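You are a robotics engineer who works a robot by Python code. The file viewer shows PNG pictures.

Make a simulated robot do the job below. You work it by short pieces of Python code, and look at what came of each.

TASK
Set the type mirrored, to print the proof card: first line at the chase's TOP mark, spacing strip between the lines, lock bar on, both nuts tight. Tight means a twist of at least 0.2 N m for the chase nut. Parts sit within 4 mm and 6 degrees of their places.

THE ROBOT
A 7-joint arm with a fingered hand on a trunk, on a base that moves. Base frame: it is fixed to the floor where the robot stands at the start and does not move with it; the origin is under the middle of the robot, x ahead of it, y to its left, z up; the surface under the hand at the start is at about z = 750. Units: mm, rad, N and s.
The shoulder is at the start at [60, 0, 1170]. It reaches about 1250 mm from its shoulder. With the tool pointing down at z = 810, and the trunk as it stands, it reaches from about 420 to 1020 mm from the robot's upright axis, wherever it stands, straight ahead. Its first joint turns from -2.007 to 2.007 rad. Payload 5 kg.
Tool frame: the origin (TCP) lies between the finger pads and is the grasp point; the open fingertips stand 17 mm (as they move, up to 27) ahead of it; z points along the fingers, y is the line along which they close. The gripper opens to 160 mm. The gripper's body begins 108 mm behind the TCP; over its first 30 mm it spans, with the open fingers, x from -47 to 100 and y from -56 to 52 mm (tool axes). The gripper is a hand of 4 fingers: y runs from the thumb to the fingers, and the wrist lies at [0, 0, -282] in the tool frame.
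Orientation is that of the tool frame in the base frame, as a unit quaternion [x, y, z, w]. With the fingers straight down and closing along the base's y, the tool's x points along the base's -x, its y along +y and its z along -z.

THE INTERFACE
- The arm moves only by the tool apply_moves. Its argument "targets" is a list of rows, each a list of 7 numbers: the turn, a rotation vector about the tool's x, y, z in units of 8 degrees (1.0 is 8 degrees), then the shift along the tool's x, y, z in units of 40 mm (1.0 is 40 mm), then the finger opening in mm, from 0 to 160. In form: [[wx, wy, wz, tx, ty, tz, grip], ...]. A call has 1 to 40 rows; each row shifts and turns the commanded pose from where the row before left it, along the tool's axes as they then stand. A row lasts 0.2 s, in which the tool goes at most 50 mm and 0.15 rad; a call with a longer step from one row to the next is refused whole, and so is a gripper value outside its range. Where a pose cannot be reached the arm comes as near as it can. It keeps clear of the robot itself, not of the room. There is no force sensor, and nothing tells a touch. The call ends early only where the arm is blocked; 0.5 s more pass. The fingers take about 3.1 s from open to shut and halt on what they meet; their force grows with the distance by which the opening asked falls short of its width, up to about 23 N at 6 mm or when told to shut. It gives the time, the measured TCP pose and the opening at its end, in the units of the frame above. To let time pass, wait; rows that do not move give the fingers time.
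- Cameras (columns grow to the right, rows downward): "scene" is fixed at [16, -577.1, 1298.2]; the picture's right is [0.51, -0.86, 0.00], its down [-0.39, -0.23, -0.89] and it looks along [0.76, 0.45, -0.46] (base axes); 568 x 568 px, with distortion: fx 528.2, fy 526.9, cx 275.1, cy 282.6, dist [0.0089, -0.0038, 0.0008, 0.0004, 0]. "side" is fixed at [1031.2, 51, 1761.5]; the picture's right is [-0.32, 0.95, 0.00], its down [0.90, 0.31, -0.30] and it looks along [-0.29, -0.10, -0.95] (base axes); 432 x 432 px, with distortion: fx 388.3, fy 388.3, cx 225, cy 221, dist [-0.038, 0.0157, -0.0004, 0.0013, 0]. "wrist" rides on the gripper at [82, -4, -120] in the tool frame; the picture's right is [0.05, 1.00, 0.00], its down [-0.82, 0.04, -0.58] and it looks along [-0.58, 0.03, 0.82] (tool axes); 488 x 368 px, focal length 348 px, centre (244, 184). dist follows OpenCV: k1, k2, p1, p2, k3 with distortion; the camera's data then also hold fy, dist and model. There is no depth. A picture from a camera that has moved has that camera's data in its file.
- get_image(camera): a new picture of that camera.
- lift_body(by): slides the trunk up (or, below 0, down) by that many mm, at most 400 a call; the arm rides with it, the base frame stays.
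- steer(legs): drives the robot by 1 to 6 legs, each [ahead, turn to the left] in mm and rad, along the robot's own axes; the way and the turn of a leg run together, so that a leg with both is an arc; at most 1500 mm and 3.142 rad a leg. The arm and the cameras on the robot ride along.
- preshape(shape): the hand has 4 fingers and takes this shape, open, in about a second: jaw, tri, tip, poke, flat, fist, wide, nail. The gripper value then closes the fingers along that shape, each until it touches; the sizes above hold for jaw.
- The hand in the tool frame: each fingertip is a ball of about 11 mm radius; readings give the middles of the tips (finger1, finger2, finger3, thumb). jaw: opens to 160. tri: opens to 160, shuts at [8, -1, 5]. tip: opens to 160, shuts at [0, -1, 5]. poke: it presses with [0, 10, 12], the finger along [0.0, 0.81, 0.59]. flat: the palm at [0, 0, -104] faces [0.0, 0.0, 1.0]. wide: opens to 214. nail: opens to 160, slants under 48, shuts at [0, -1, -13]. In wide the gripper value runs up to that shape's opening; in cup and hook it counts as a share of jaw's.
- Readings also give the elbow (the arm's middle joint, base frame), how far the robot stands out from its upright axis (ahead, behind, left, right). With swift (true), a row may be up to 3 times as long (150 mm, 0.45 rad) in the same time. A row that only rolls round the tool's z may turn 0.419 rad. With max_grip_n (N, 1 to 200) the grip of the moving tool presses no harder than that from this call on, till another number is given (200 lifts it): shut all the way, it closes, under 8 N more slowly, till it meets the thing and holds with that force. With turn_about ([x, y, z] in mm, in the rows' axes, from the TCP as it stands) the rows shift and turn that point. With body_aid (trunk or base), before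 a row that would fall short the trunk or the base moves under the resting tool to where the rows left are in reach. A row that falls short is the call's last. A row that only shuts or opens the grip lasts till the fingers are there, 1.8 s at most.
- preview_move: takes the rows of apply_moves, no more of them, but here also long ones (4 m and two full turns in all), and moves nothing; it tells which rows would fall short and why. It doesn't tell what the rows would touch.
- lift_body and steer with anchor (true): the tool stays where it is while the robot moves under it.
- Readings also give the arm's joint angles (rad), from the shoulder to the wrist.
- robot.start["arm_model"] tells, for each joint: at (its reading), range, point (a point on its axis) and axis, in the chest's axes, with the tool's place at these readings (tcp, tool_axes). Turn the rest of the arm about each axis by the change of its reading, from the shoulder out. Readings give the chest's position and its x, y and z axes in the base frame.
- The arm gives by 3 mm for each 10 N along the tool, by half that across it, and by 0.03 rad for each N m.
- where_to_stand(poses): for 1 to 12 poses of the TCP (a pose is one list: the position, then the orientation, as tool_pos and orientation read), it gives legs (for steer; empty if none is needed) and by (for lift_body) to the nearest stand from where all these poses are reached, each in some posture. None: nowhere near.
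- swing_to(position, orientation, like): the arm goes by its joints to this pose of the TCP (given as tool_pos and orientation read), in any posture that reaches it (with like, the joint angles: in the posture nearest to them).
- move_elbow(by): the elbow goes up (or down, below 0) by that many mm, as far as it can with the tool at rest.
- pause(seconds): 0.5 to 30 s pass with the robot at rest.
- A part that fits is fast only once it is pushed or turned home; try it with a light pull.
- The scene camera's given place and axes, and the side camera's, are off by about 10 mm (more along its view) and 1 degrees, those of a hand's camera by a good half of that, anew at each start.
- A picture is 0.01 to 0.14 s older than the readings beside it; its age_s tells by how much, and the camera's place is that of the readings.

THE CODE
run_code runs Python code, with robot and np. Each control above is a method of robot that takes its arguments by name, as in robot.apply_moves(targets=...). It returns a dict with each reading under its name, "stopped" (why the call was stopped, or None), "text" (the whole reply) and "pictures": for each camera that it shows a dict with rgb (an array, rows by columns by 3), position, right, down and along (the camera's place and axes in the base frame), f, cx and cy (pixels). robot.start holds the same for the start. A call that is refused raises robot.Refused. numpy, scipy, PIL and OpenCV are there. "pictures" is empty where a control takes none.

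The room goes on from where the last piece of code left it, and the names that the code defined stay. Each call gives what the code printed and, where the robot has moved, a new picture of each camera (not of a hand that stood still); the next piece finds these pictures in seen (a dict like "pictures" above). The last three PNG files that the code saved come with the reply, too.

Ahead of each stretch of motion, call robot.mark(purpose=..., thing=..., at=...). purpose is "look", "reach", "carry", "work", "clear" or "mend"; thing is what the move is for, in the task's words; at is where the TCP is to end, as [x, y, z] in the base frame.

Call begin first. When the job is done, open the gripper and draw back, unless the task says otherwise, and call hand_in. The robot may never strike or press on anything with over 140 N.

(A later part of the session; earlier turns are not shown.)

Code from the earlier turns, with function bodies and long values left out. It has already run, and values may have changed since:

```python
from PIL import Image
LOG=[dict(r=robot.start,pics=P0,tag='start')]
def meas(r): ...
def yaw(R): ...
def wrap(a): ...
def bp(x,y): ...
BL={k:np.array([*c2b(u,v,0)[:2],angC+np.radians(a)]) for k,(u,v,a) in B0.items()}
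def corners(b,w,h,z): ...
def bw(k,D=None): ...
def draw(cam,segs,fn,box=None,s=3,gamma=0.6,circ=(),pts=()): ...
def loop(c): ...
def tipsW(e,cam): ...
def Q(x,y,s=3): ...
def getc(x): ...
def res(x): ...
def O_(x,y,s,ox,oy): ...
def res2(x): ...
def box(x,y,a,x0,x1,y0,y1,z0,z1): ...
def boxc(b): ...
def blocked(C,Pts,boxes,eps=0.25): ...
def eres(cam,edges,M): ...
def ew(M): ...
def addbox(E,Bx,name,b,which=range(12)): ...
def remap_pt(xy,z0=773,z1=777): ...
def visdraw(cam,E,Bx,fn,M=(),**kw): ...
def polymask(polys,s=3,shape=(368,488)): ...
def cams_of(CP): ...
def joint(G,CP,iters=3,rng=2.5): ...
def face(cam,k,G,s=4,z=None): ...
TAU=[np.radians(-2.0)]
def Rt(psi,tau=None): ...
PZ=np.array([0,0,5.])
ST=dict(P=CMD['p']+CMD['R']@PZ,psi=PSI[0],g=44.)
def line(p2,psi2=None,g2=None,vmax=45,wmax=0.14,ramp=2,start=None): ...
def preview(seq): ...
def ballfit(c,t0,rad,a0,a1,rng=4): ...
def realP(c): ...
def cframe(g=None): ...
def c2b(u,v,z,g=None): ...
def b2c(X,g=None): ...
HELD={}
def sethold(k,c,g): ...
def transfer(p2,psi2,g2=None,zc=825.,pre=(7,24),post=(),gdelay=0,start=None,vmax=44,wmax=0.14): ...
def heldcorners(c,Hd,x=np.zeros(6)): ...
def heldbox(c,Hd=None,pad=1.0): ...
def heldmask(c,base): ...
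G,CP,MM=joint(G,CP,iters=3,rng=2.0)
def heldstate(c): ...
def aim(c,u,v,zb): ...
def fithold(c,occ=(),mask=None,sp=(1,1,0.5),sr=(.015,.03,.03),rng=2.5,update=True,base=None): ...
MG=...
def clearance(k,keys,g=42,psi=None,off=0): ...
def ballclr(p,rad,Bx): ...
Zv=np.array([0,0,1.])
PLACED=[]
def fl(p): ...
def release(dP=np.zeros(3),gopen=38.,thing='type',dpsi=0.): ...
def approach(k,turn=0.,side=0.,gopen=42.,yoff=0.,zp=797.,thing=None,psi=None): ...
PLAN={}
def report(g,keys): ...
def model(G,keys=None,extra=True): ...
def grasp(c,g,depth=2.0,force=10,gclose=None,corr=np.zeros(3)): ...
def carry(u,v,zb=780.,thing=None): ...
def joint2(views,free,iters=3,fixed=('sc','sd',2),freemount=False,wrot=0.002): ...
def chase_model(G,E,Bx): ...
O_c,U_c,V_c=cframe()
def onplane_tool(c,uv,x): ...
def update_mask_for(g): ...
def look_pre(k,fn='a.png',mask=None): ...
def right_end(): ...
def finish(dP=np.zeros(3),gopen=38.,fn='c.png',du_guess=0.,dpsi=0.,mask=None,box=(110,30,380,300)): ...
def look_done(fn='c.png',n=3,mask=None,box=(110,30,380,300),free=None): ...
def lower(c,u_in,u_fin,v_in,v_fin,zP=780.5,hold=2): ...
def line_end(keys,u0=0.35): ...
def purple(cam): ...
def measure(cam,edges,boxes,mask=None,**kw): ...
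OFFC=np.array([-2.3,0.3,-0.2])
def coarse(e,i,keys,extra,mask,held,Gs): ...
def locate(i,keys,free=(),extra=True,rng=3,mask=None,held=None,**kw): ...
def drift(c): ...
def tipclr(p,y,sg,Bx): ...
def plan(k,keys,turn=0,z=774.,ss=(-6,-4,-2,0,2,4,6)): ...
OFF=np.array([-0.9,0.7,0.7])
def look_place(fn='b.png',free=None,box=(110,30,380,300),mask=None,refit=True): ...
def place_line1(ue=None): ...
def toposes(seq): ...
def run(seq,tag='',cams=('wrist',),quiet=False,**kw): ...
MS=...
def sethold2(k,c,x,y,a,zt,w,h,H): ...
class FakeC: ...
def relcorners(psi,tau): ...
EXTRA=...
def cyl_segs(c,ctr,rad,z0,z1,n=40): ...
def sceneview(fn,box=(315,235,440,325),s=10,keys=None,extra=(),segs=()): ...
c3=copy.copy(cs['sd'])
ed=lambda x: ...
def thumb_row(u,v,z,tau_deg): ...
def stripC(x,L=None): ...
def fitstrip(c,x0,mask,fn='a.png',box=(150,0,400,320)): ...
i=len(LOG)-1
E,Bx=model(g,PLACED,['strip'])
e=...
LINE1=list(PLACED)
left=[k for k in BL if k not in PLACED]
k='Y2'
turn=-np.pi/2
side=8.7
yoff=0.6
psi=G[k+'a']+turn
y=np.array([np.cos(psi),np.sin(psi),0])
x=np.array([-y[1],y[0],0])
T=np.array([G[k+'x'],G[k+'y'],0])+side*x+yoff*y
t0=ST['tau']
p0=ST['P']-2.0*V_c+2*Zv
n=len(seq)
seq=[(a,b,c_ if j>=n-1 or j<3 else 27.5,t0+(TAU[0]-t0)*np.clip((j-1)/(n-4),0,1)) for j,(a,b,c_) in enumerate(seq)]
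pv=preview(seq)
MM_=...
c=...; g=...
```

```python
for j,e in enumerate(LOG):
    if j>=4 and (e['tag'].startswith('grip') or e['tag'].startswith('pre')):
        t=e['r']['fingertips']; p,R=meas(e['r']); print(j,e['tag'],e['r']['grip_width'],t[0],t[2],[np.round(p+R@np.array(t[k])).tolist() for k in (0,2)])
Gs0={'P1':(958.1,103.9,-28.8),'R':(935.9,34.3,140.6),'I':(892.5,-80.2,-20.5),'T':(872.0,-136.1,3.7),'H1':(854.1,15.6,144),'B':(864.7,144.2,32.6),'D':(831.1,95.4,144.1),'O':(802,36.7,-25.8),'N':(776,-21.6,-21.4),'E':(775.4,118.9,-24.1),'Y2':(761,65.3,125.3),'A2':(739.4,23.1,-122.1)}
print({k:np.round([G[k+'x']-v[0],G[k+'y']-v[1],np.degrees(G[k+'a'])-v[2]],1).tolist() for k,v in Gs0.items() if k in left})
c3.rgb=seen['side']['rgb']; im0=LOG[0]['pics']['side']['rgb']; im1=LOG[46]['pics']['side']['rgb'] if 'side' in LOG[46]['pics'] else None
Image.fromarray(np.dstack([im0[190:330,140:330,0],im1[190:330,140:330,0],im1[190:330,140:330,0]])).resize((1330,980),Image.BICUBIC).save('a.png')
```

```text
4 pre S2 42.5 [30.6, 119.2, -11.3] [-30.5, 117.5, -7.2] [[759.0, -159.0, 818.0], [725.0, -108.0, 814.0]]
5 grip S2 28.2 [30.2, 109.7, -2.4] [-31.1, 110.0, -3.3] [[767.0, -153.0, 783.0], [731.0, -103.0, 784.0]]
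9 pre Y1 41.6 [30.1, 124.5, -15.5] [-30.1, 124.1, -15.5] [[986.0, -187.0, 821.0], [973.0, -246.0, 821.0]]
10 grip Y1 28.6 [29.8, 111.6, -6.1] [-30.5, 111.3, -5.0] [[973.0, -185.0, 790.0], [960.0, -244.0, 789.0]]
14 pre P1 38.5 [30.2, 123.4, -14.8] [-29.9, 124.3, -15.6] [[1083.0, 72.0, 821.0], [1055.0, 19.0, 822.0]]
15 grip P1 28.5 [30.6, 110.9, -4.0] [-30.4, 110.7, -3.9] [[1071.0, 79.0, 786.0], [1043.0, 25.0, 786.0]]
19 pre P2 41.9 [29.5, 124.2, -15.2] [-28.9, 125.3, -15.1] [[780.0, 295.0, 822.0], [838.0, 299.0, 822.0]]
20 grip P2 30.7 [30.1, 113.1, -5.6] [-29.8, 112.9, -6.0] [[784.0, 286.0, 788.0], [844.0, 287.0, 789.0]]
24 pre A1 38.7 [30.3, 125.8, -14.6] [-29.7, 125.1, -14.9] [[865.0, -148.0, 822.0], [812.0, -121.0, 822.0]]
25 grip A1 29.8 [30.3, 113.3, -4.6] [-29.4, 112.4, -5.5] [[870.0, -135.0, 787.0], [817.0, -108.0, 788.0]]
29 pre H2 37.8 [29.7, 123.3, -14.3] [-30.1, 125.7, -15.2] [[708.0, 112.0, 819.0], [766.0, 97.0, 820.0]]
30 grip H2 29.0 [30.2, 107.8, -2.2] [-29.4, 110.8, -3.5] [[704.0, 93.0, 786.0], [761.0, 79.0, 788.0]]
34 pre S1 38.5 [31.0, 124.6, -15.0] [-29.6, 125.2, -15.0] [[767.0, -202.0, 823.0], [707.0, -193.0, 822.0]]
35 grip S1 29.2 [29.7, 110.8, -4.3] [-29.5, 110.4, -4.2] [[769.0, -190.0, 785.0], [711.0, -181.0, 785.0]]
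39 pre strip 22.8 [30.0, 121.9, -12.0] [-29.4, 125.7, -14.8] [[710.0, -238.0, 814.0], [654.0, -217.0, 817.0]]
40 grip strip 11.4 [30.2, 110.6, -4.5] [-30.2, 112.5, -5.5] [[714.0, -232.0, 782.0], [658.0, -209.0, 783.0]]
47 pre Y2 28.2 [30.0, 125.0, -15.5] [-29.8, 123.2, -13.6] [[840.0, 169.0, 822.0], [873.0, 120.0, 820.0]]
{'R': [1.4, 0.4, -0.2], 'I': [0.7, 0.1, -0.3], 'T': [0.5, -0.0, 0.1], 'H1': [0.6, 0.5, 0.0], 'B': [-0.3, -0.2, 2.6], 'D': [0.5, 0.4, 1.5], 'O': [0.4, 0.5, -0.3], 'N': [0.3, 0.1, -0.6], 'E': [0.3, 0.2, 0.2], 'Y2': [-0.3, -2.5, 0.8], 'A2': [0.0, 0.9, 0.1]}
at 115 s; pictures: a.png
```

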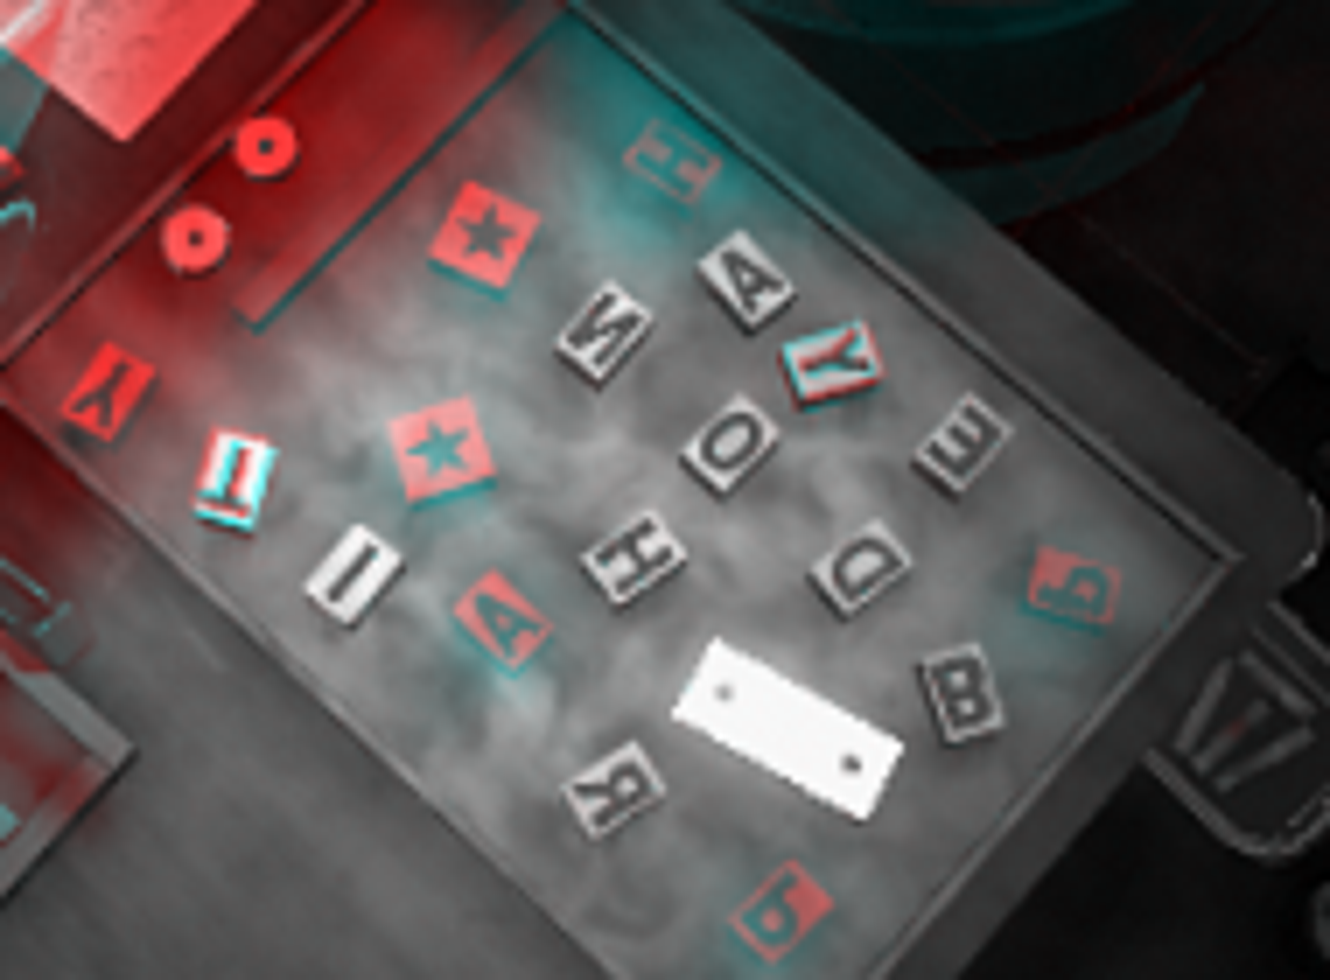

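```python
for j,e in enumerate(LOG):
    if j>=4 and e['tag'].split()[0] in('hover','low','release','push'):
        t=e['r']['fingertips']; print(j,e['tag'],e['r']['grip_width'],t[0],t[2])
```

```text
6 hover place S2 28.2 [31.0, 95.7, 4.2] [-30.6, 95.8, 3.8]
7 low S2 28.4 [31.0, 95.7, 4.2] [-30.6, 95.8, 3.8]
8 release 37.6 [31.0, 95.7, 4.2] [-30.6, 95.8, 3.8]
11 hover Y1 28.5 [30.4, 98.1, 2.6] [-30.7, 97.0, 3.7]
12 low Y1 28.2 [30.4, 98.1, 2.6] [-30.7, 97.0, 3.7]
13 release 38.3 [30.3, 99.8, 3.2] [-30.7, 97.0, 3.7]
16 hover P1 28.6 [30.4, 93.6, 4.5] [-29.8, 94.2, 5.3]
17 low P1 28.9 [30.4, 93.6, 4.5] [-29.8, 94.2, 5.3]
18 release 37.6 [30.0, 119.0, -11.2] [-29.9, 121.0, -12.4]
21 hover P2 30.4 [29.3, 94.8, 5.0] [-30.0, 94.2, 3.4]
22 low P2 30.1 [29.3, 94.8, 5.0] [-30.0, 94.2, 3.4]
23 release 38.9 [29.4, 114.2, -5.6] [-30.1, 113.8, -6.3]
26 hover A1 29.9 [29.5, 98.4, 3.6] [-29.9, 93.5, 4.2]
27 low A1 29.9 [29.5, 98.4, 3.6] [-29.9, 93.5, 4.2]
28 release 37.7 [29.8, 120.7, -11.8] [-29.4, 118.5, -10.3]
31 hover H2 29.0 [29.6, 94.8, 3.7] [-30.3, 94.8, 4.1]
32 low H2 29.0 [29.6, 94.8, 3.7] [-30.3, 94.8, 4.1]
33 release 38.4 [29.8, 118.0, -9.3] [-30.6, 120.0, -12.0]
36 hover S1 29.2 [30.0, 94.1, 3.3] [-29.9, 96.9, 4.1]
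37 low S1 29.2 [30.0, 94.1, 3.3] [-29.9, 96.9, 4.1]
38 release 37.3 [30.3, 117.9, -9.6] [-30.8, 120.6, -11.0]
41 hover strip 11.1 [30.5, 93.8, 3.8] [-30.1, 95.8, 4.1]
42 low strip 11.1 [30.5, 93.8, 3.8] [-30.1, 95.8, 4.1]
43 release 19.9 [30.8, 119.3, -10.4] [-30.0, 118.7, -9.9]
44 push strip 1 20.5 [30.0, 125.0, -15.5] [-29.8, 123.3, -14.5]
45 push strip 2 20.5 [30.0, 125.0, -15.5] [-29.8, 123.2, -13.6]
46 push strip 3 20.5 [30.0, 125.0, -15.5] [-29.8, 123.2, -13.6]
at 115 s; pictures: none, as the robot has not moved
```

```python
PLAN.update(side=9.6,yoff=1.6)
MG22=polymask([[(0,540),(200,520),(320,430),(440,380),(570,355),(650,375),(680,420),(675,500),(640,640),(380,760),(440,1104),(0,1104)],
 [(812,470),(830,410),(890,380),(1150,450),(1290,590),(1400,610),(1464,520),(1464,1104),(1070,1104),(1070,760),(900,590),(820,510)],[(400,1104),(500,1050),(700,1010),(1000,1040),(1150,1104)]])
MGb=MG; MG=MG22
r,c,g=grasp(c,g,depth=2.4,force=12)
MG=MGb
keys=[q for q in BL if q not in PLACED]; E,Bx=model(g,keys,EXTRA); visdraw(c,E,Bx,'a.png',LOG[-1]['M'],gamma=.5,s=2.5); print(r['fingertips'])
```

```text
grip Y2 t 117.5 pos [756.8  71.8 779.4] err [-0.01  1.26  1.45] rot [-0.06  0.02 -0.35] g 19.8 tips [0.7, 19.0, 6.7] [0.6, -20.9, 3.2] q7 -0.148
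loc 48 n 147 med 0.18 d [0.04 0.44 0.34] [-0.13  0.02 -0.1 ] | P-cmd [-0.62  0.98  1.33] rot [-0.16  0.03 -0.31]
  pushed by [1.42, 0.71] -1.45  depth 1.41
in hand: top centre [-9.99 -0.05  3.6 ]
[[30.2, 111.3, -3.9], [0.7, 19.0, 6.7], [-29.9, 108.5, -1.0], [0.6, -20.9, 3.2]]
at 117 s; pictures: scene, wrist, side, a.png
```

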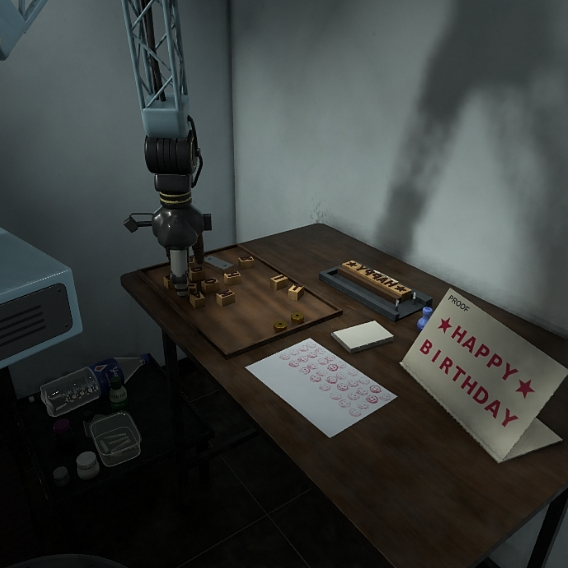

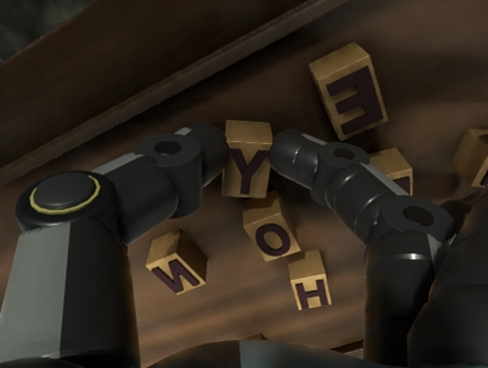

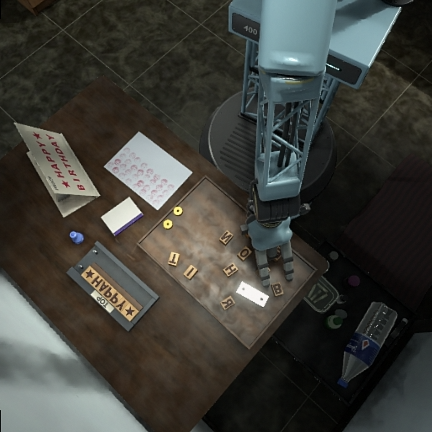

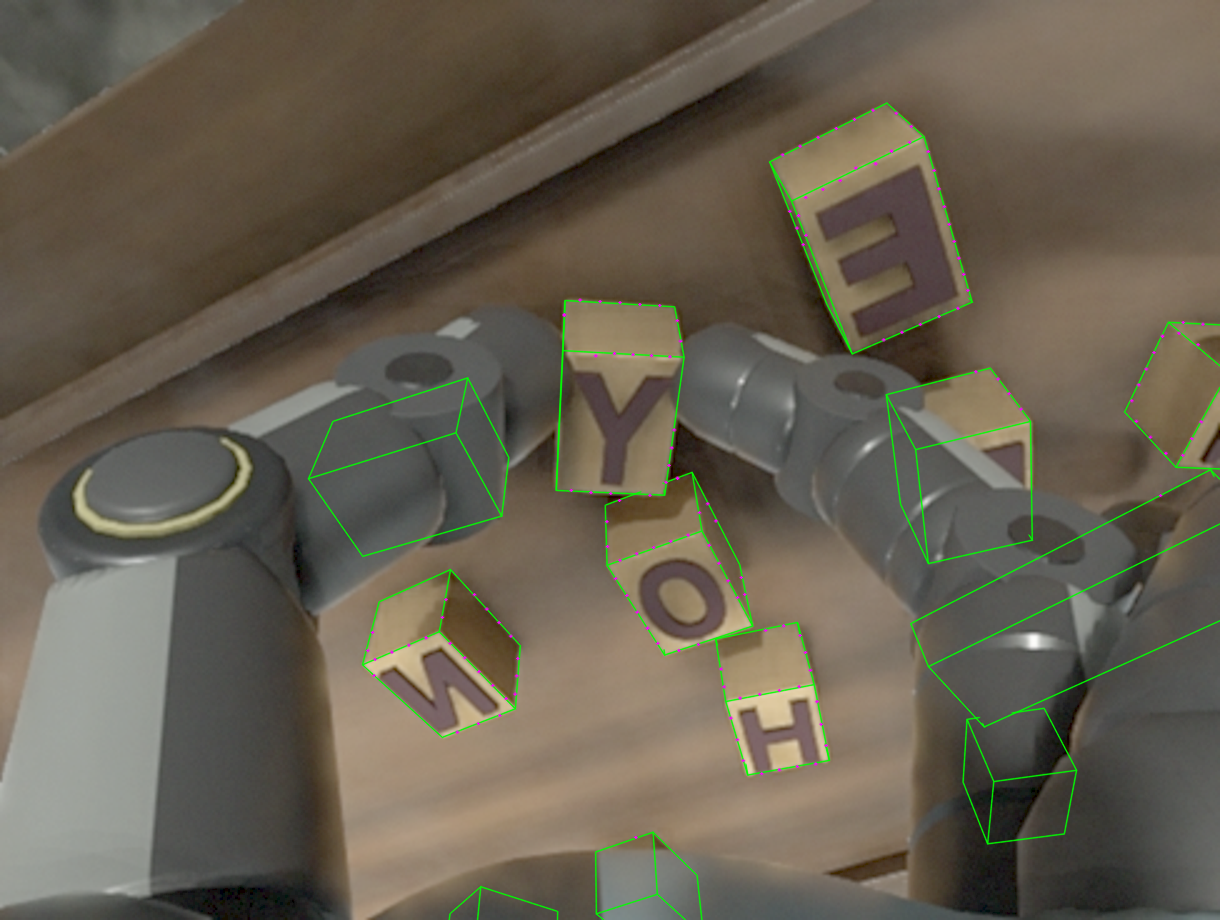

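```python
def carry(u,v,zb=780.,thing=None,tau=None,off=None,**kw):
    k=HELD['k']; psi=G['ca']+np.pi/2+PLAN['turn']; t0=ST['tau']; tau=t0 if tau is None else tau
    Rb=Rt(psi,tau)@HELD['R']; psi-=wrap(np.arctan2(Rb[1,0],Rb[0,0])-G['ca'])
    R=Rt(psi,tau); Rb=R@HELD['R']; bot=R@(HELD['t']-PZ)+Rb@np.array([0,0,-HELD['H']])
    P=c2b(u,v,zb)-bot-(OFFC if off is None else off)
    robot.mark(purpose='carry',thing=thing or 'type (%s)'%('star' if k[0]=='S' else k[0]),at=fl(P-R@PZ-[0,0,10]))
    seq=transfer(P,psi,**kw); n=len(seq); seq=[(a,b,c_,t0+(tau-t0)*np.clip((j-1)/(n-3),0,1)) for j,(a,b,c_) in enumerate(seq)]
    pv=preview(seq[:40])
    if not pv.startswith('every'): print(pv); raise Exception('reach')
    return run(seq,'hover '+k)
r=carry(13.0,-62.75,zb=776.,tau=np.radians(-5.5))
c,g=look_place(free=[],mask=MG22,box=(60,0,440,330))
print(b2c(heldcorners(c,HELD))); print(b2c(np.array(tipsW(LOG[-1],c))))
```

```text
hover Y2 t 122.7 pos [1004.7 -169.3  801.4] err [-1.48  0.79  0.97] rot [ 0.11 -0.12 -0.28] g 19.8 tips [0.7, 19.0, 6.7] [0.6, -21.2, 2.8] q7 1.489
loc 49 n 217 med 0.26 d [-0.4  -0.32 -0.4 ] [ 0.22  0.27 -0.13] | P-cmd [-2.52 -0.2   0.14] rot [ 0.27  0.15 -0.33]
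hold n 31 med 0.11 shift [-0.31 -0.11 -0.15] rot [-1.18  1.93 -0.24]
held: mid [ 12.9  -62.81 786.86] bottom z 776.56 yaw -0.02 lean [-1.65 -0.68] u range 1.03 24.76 v range -79.16 -46.45
  pinch z 795.59
[[  1.1  -79.16 795.76]
 [ 23.11 -79.16 797.52]
 [ 23.04 -47.14 798.57]
 [  1.03 -47.13 796.81]
 [  2.75 -78.48 775.16]
 [ 24.76 -78.49 776.92]
 [ 24.69 -46.46 777.96]
 [  2.68 -46.45 776.2 ]]
[[109.89 -21.2  806.58]
 [ 31.26 -51.83 795.65]
 [116.72 -80.68 810.79]
 [ -9.12 -52.59 795.82]]
at 123 s; pictures: scene, wrist, side, b.png
```

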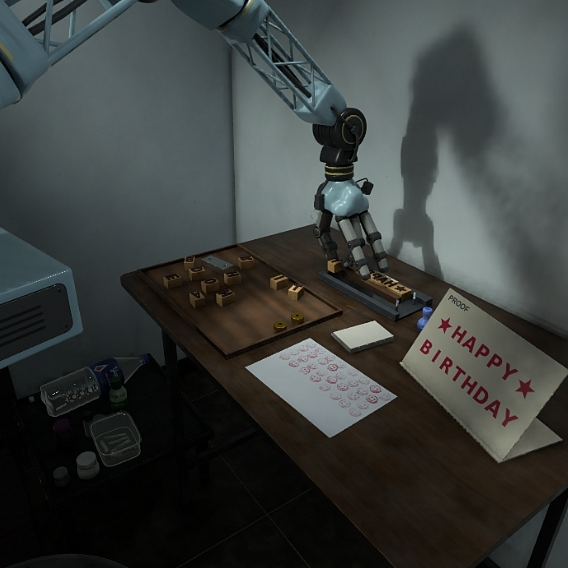

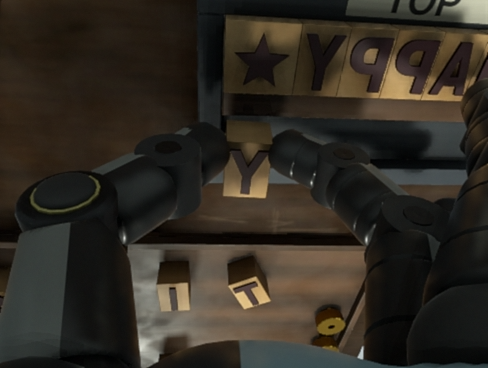

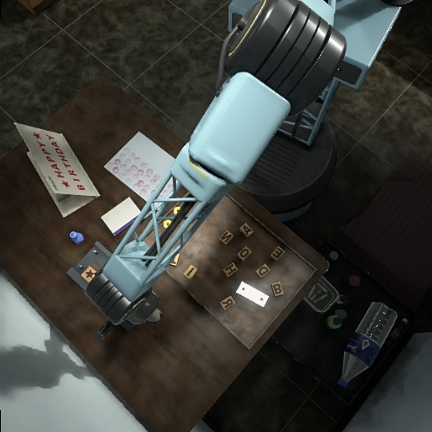

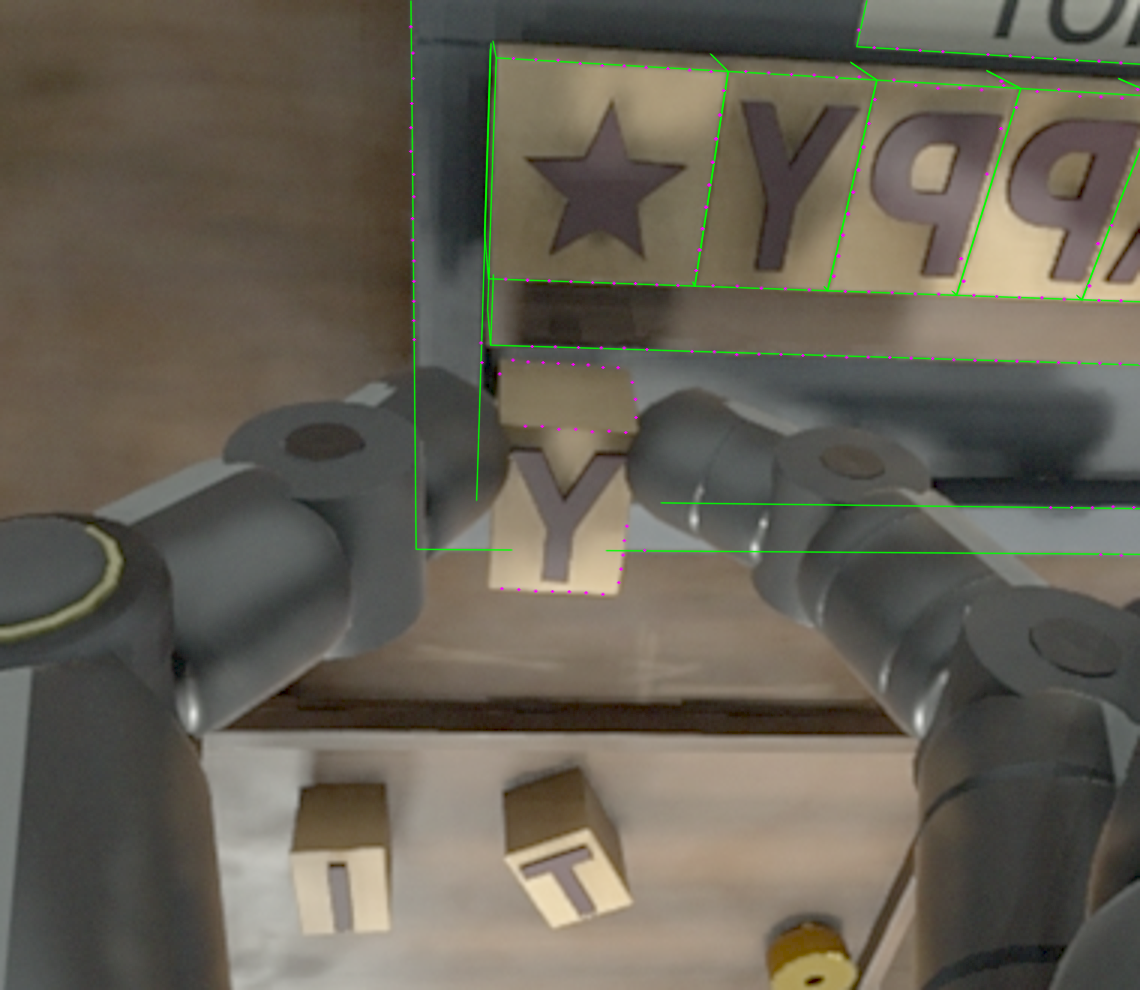

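```python
du,dv,dz=drift(c); print(du,dv,dz)
r=lower(c,12.9-du,11.9-du,-62.9-dv*.5,-62.9-dv*.5,zP=realP(c)[2]-14.0)
c,g=look_place(free=[],mask=MG22,box=(60,0,440,330),refit=False)
print(b2c(heldcorners(c,HELD))); print(b2c(np.array(tipsW(LOG[-1],c))))
```

```text
-0.22330625416907057 0.4555065632862548 -0.3054459433866873
held: mid [ 12.9  -62.81 786.86] bottom z 776.56 yaw -0.02 lean [-1.65 -0.68] u range 1.03 24.76 v range -79.16 -46.45
low Y2 t 124.2 pos [1004.3 -169.4  789.4] err [-1.88 -0.14  2.97] rot [ 0.02  0.02 -0.2 ] g 19.4 tips [0.7, 19.0, 6.7] [0.5, -20.9, 2.5] q7 1.489
loc 50 n 191 med 0.22 d [ 0.11 -0.63 -0.27] [-0.01  0.11 -0.08] | P-cmd [-1.97 -0.77  1.68] rot [ 0.02  0.11 -0.24]
hold n 21 med 0.13 shift [-0.06  0.3  -0.06] rot [ 0.5  -1.13 -0.24]
held: mid [ 12.5  -62.38 774.39] bottom z 764.09 yaw 0.08 lean [-1.72 -0.73] u range 0.56 24.43 v range -78.77 -45.99
  pinch z 783.14
  in-hand picture shift px 0.5 0.25 0.92
[[  0.7  -78.77 783.2 ]
 [ 22.7  -78.74 785.04]
 [ 22.57 -46.71 786.17]
 [  0.56 -46.74 784.32]
 [  2.43 -78.04 762.61]
 [ 24.43 -78.01 764.45]
 [ 24.29 -45.99 765.57]
 [  2.29 -46.02 763.73]]
[[109.33 -20.63 794.58]
 [ 30.81 -51.39 783.27]
 [116.26 -80.1  798.67]
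 [ -9.3  -52.32 783.61]]
at 124 s; pictures: scene, wrist, side, b.png
```

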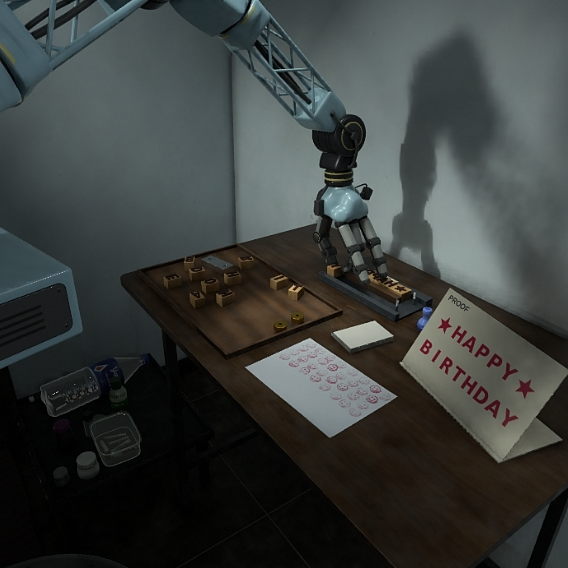

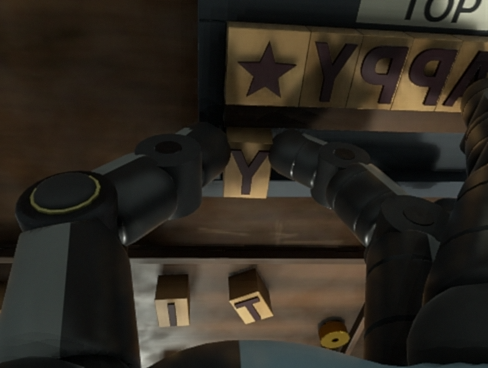

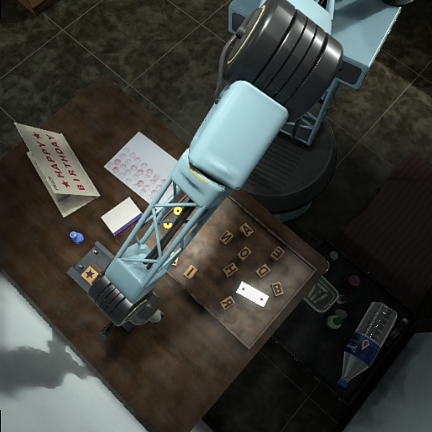

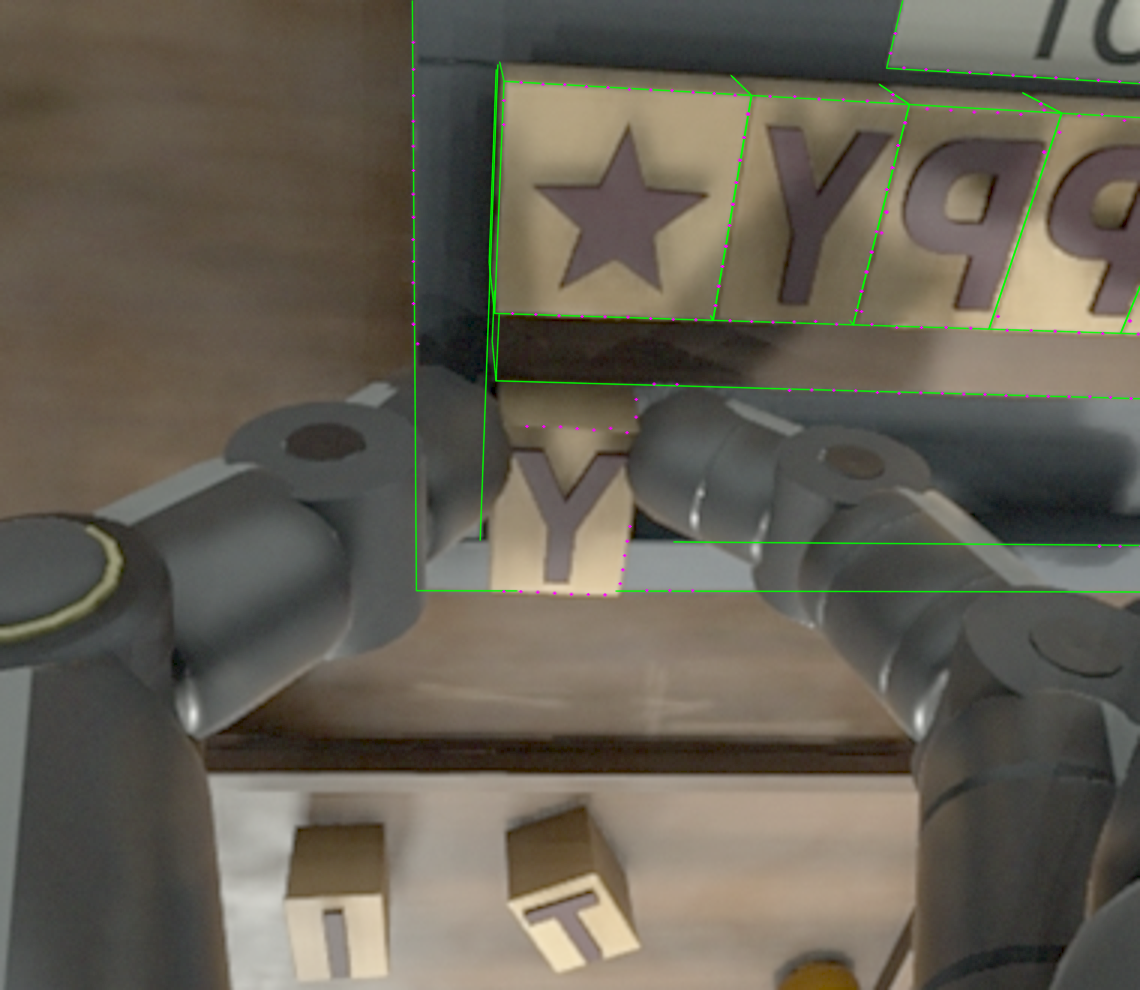

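```python
c,g=finish(1.5*Zv-0.3*V_c,gopen=27.,du_guess=1.3,mask=MM_,box=(60,0,440,330))
```

```text
release t 125.9 pos [1004.5 -168.1  789. ] err [-1.4   1.04  1.07] rot [-0.11 -0.07 -0.08] g 26.6 tips [-0.4, 23.1, 5.6] [0.6, -24.9, 3.7] q7 1.489
loc 51 n 240 med 0.29 d [ 0.22 -0.78  0.48] [ 0.32  0.12 -0.21] | P-cmd [-1.79 -0.35  1.41] rot [ 0.23  0.09 -0.28]
  H2 u 133.40 (122.36..144.44) v -16.20 yaw 0.14
  S1 u 160.81 (144.24..177.38) v -16.25 yaw 0.00
  Y2 u 13.22 (2.18..24.26) v -62.78 yaw 0.48
at 126 s; pictures: scene, wrist, side, c.png
```

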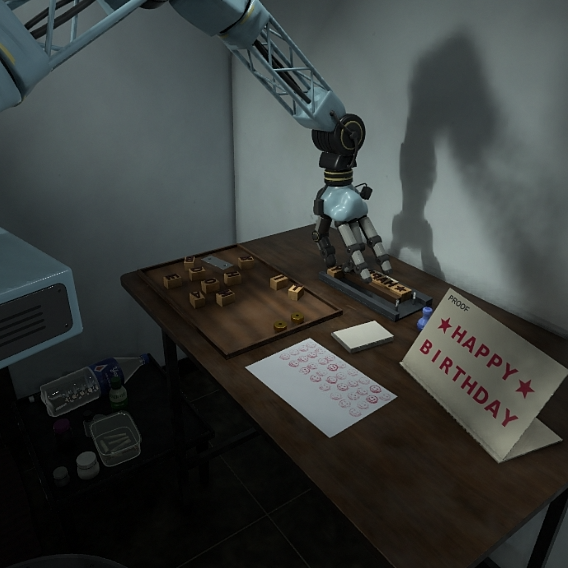

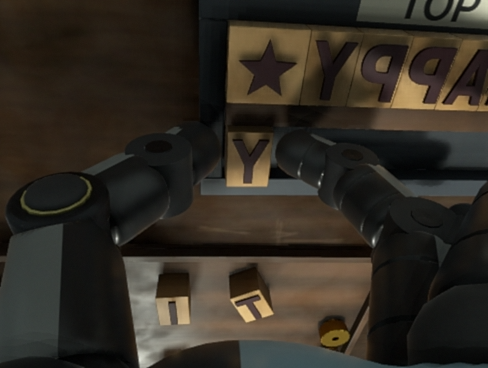

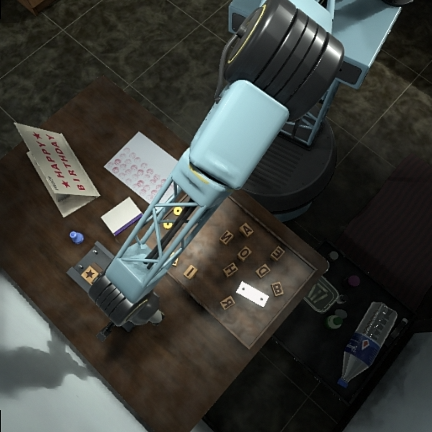

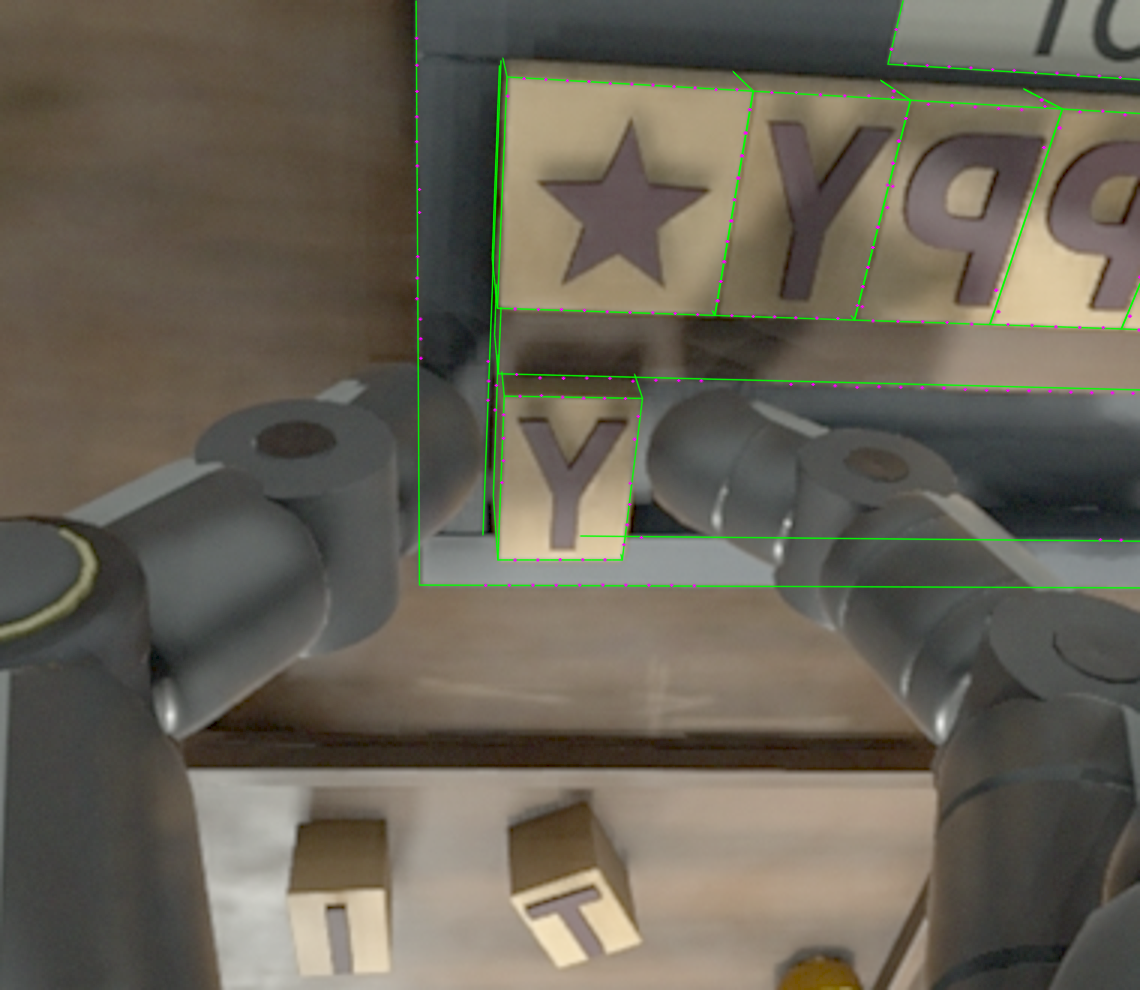

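```python
e=0.4
for k in LINE1:
    w=bw(k,G); G[k+'x'],G[k+'y']=c2b(e+w/2,-16.25,0)[:2]; G[k+'a']=G['ca']+np.pi/2; e+=w+0.05
ST['tau_prev']=ST['tau']; TAU[0]=np.radians(-5.0); ST['tau']=TAU[0]
OFF=np.array([-0.8,0.9,0.8])
r=approach('A2'); c,g=look_pre('A2')
```

```text
pre A2 t 128.9 pos [740.6  23.8 802.5] err [0.15 0.32 1.32] rot [ 0.1  -0.04 -0.21] g 41.8 tips [0.1, 31.8, 6.3] [0.1, -33.1, 3.9] q7 1.695
loc 52 n 119 med 0.18 d [-0.06 -0.02  1.65] [ 0.16  0.05 -0.02] | P-cmd [-0.59  0.43  2.75] rot [ 0.25  0.03 -0.15]
  moved by [0.04, -1.09] -0.4
at 129 s; pictures: scene, wrist, side, a.png
```

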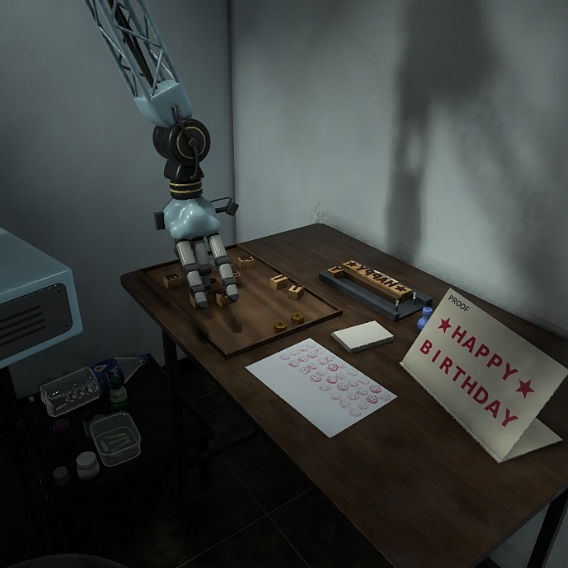

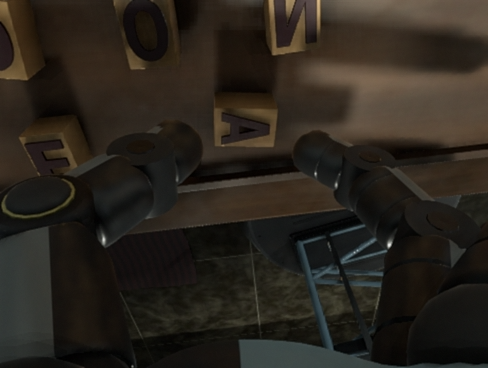

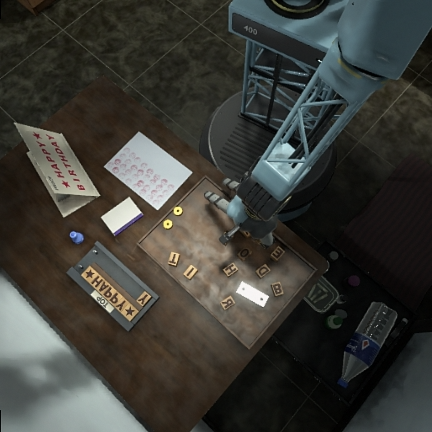

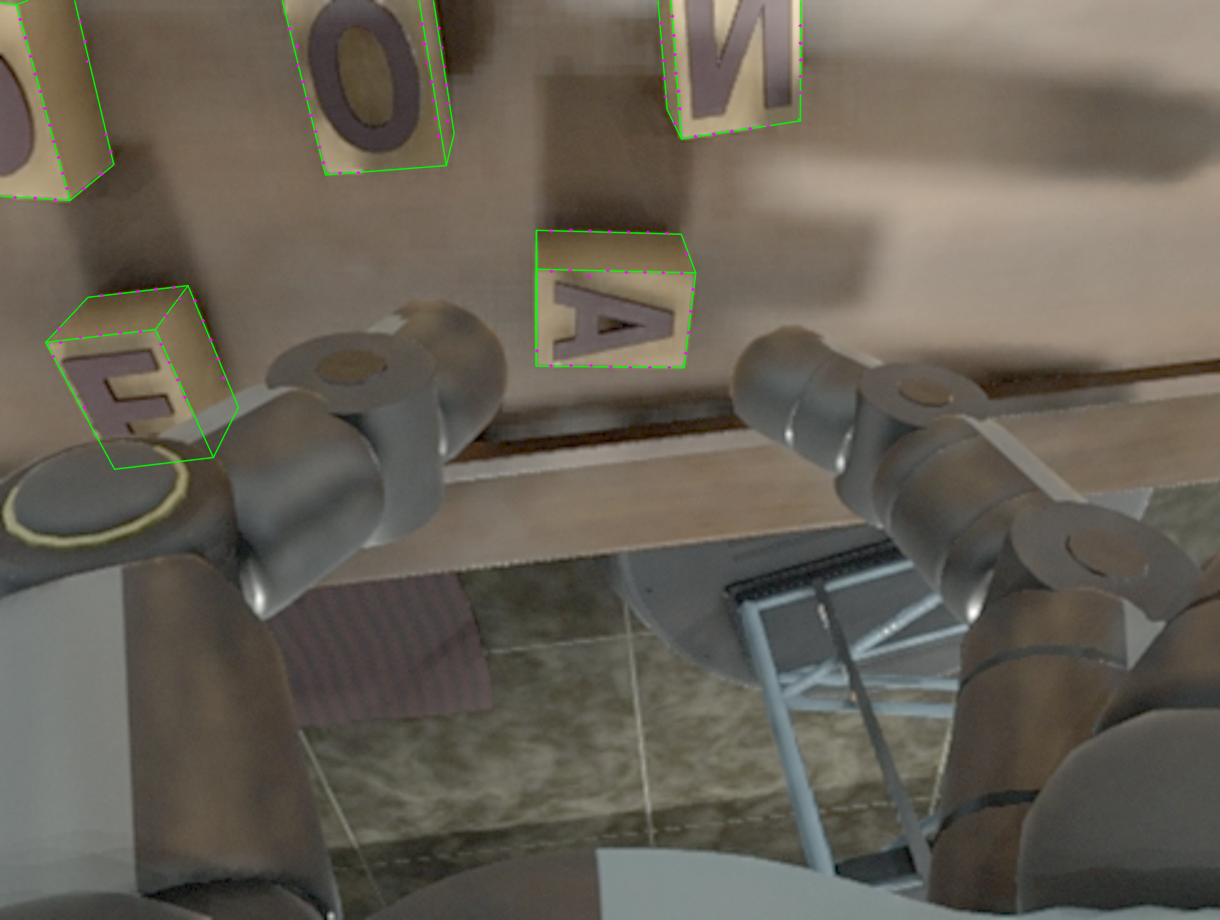

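```python
def zcorr(c): return np.array([0,0,0.5*((realP(c)-ST['P'])[2]-1.0)])
r,c,g=grasp(c,g,depth=2.2,corr=zcorr(c))
LINE2=['Y2']; VS=-62.75
def look2(fn='b.png',refit=True):
    c,g=look_place(fn=fn,free=LINE2[-1:],refit=refit,box=(110,30,380,300)); C=b2c(heldcorners(c,HELD)); t=b2c(np.array(tipsW(LOG[-1],c)))
    print('  bottom v %.2f..%.2f  u %.2f..%.2f z %.2f | finger z %.2f thumb z %.2f | strip v %.2f yaw %.2f'%(C[4:,1].min(),C[4:,1].max(),C[4:,0].min(),C[4:,0].max(),C[4:,2].mean(),t[1,2],t[3,2],b2c(np.array([g['sx'],g['sy'],0]))[1],np.degrees(g['sa']-g['ca'])))
    return c,g
if 26<r['grip_width']<31.5:
    r=carry(24.3+11+1.5,VS-0.5,zb=780.); c,g=look2()
```

```text
grip A2 t 131.2 pos [739.8  24.3 777.9] err [-0.49  1.44  1.3 ] rot [ 0.09 -0.06 -0.42] g 29.9 tips [-0.4, 23.8, 5.0] [0.3, -26.4, 4.5] q7 1.679
loc 53 n 119 med 0.17 d [-0.04 -0.18  1.38] [ 0.15 -0.07 -0.01] | P-cmd [-0.7   1.12  2.62] rot [ 0.23 -0.08 -0.29]
  pushed by [-0.28, 0.58] 0.07  depth 1.45
in hand: top centre [-0.08  0.31  3.57]
hover A2 t 135.1 pos [ 985.2 -189.4  805.2] err [-1.02  0.16  0.79] rot [ 0.24  0.32 -0.35] g 30.0 tips [-0.4, 23.8, 5.0] [0.3, -26.4, 4.5] q7 0.192
loc 54 n 323 med 0.23 d [-0.94 -0.51 -0.54] [-0.17  0.1  -0.08] | P-cmd [-2.43 -0.41 -0.3 ] rot [-0.06  0.33 -0.3 ]
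hold n 43 med 0.18 shift [ 0.64  0.02 -0.21] rot [ 0.75 -0.2   0.29]
held: mid [ 36.93 -63.31 790.44] bottom z 780.10 yaw -0.60 lean [-0.11  0.29] u range 25.67 48.19 v range -79.59 -47.03
  Y2 u 12.96 (1.92..24.00) v -62.96 yaw 0.74
  pinch z 799.12
  bottom v -79.59..-47.32  u 25.78..48.19 z 780.10 | finger z 801.08 thumb z 797.45 | strip v -39.28 yaw 0.01
at 135 s; pictures: scene, wrist, side, b.png
```

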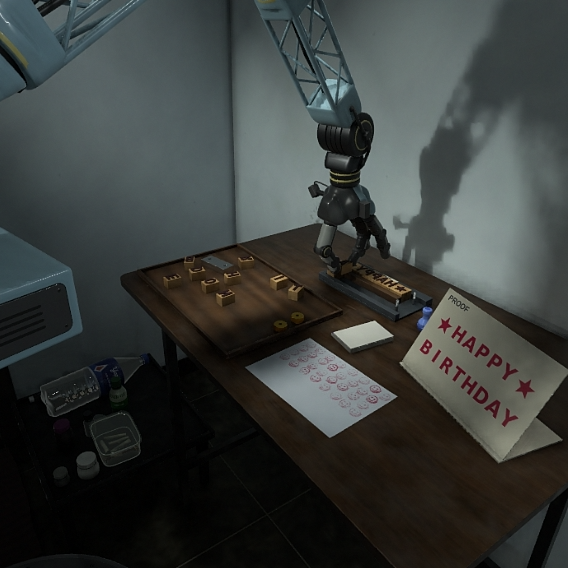

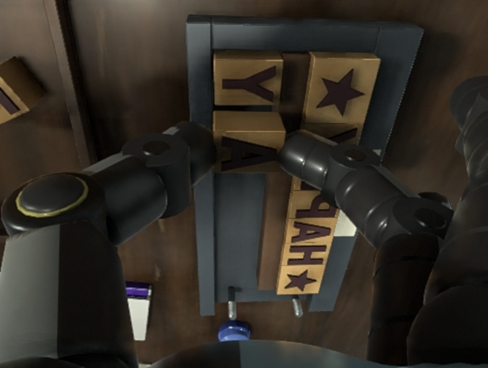

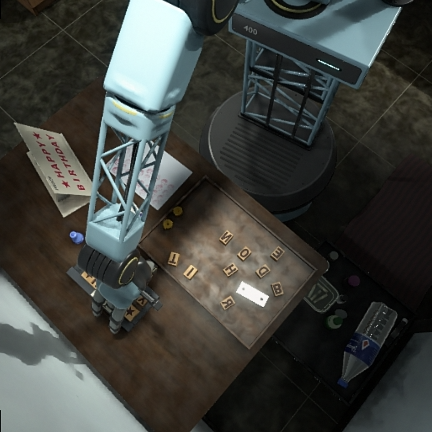

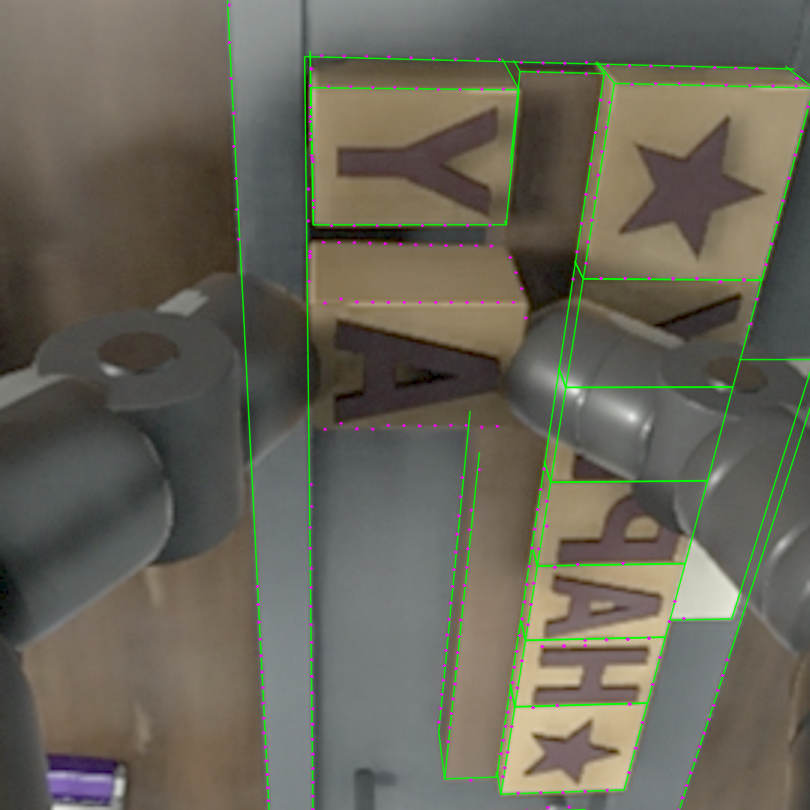

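```python
du,dv,dz=drift(c); print(du,dv,dz)
r=lower(c,36.5,33.5-du,-63.0-dv,-62.85-dv,zP=789.6-dz,hold=3)
c,g=look2(refit=False)
```

```text
-0.33511078596026267 0.3359955009862796 0.0033286159406111515
held: mid [ 36.93 -63.31 790.44] bottom z 780.10 yaw -0.60 lean [-0.11  0.29] u range 25.67 48.19 v range -79.59 -47.03
low A2 t 136.8 pos [ 987.  -186.9  795.8] err [-0.51 -0.16  0.92] rot [ 0.13  0.27 -0.45] g 30.0 tips [-0.4, 23.8, 5.0] [0.3, -26.4, 4.5] q7 0.19
loc 55 n 323 med 0.23 d [ 0.06 -0.01 -0.92] [-0.28  0.03 -0.23] | P-cmd [-1.71 -0.37 -0.29] rot [-0.18  0.2  -0.53]
hold n 27 med 0.12 shift [-0.07  0.08 -0.16] rot [-0.23 -3.39  0.12]
held: mid [ 33.54 -62.52 780.93] bottom z 770.59 yaw -0.23 lean [-0.13  0.23] u range 22.37 44.71 v range -78.70 -46.34
  Y2 u 13.47 (2.43..24.51) v -62.56 yaw 0.17
  pinch z 789.61
  in-hand picture shift px 0.5 0.0 1.0
  bottom v -78.70..-46.57  u 22.50..44.71 z 770.59 | finger z 791.64 thumb z 787.86 | strip v -39.29 yaw -0.04
at 137 s; pictures: scene, wrist, side, b.png
```

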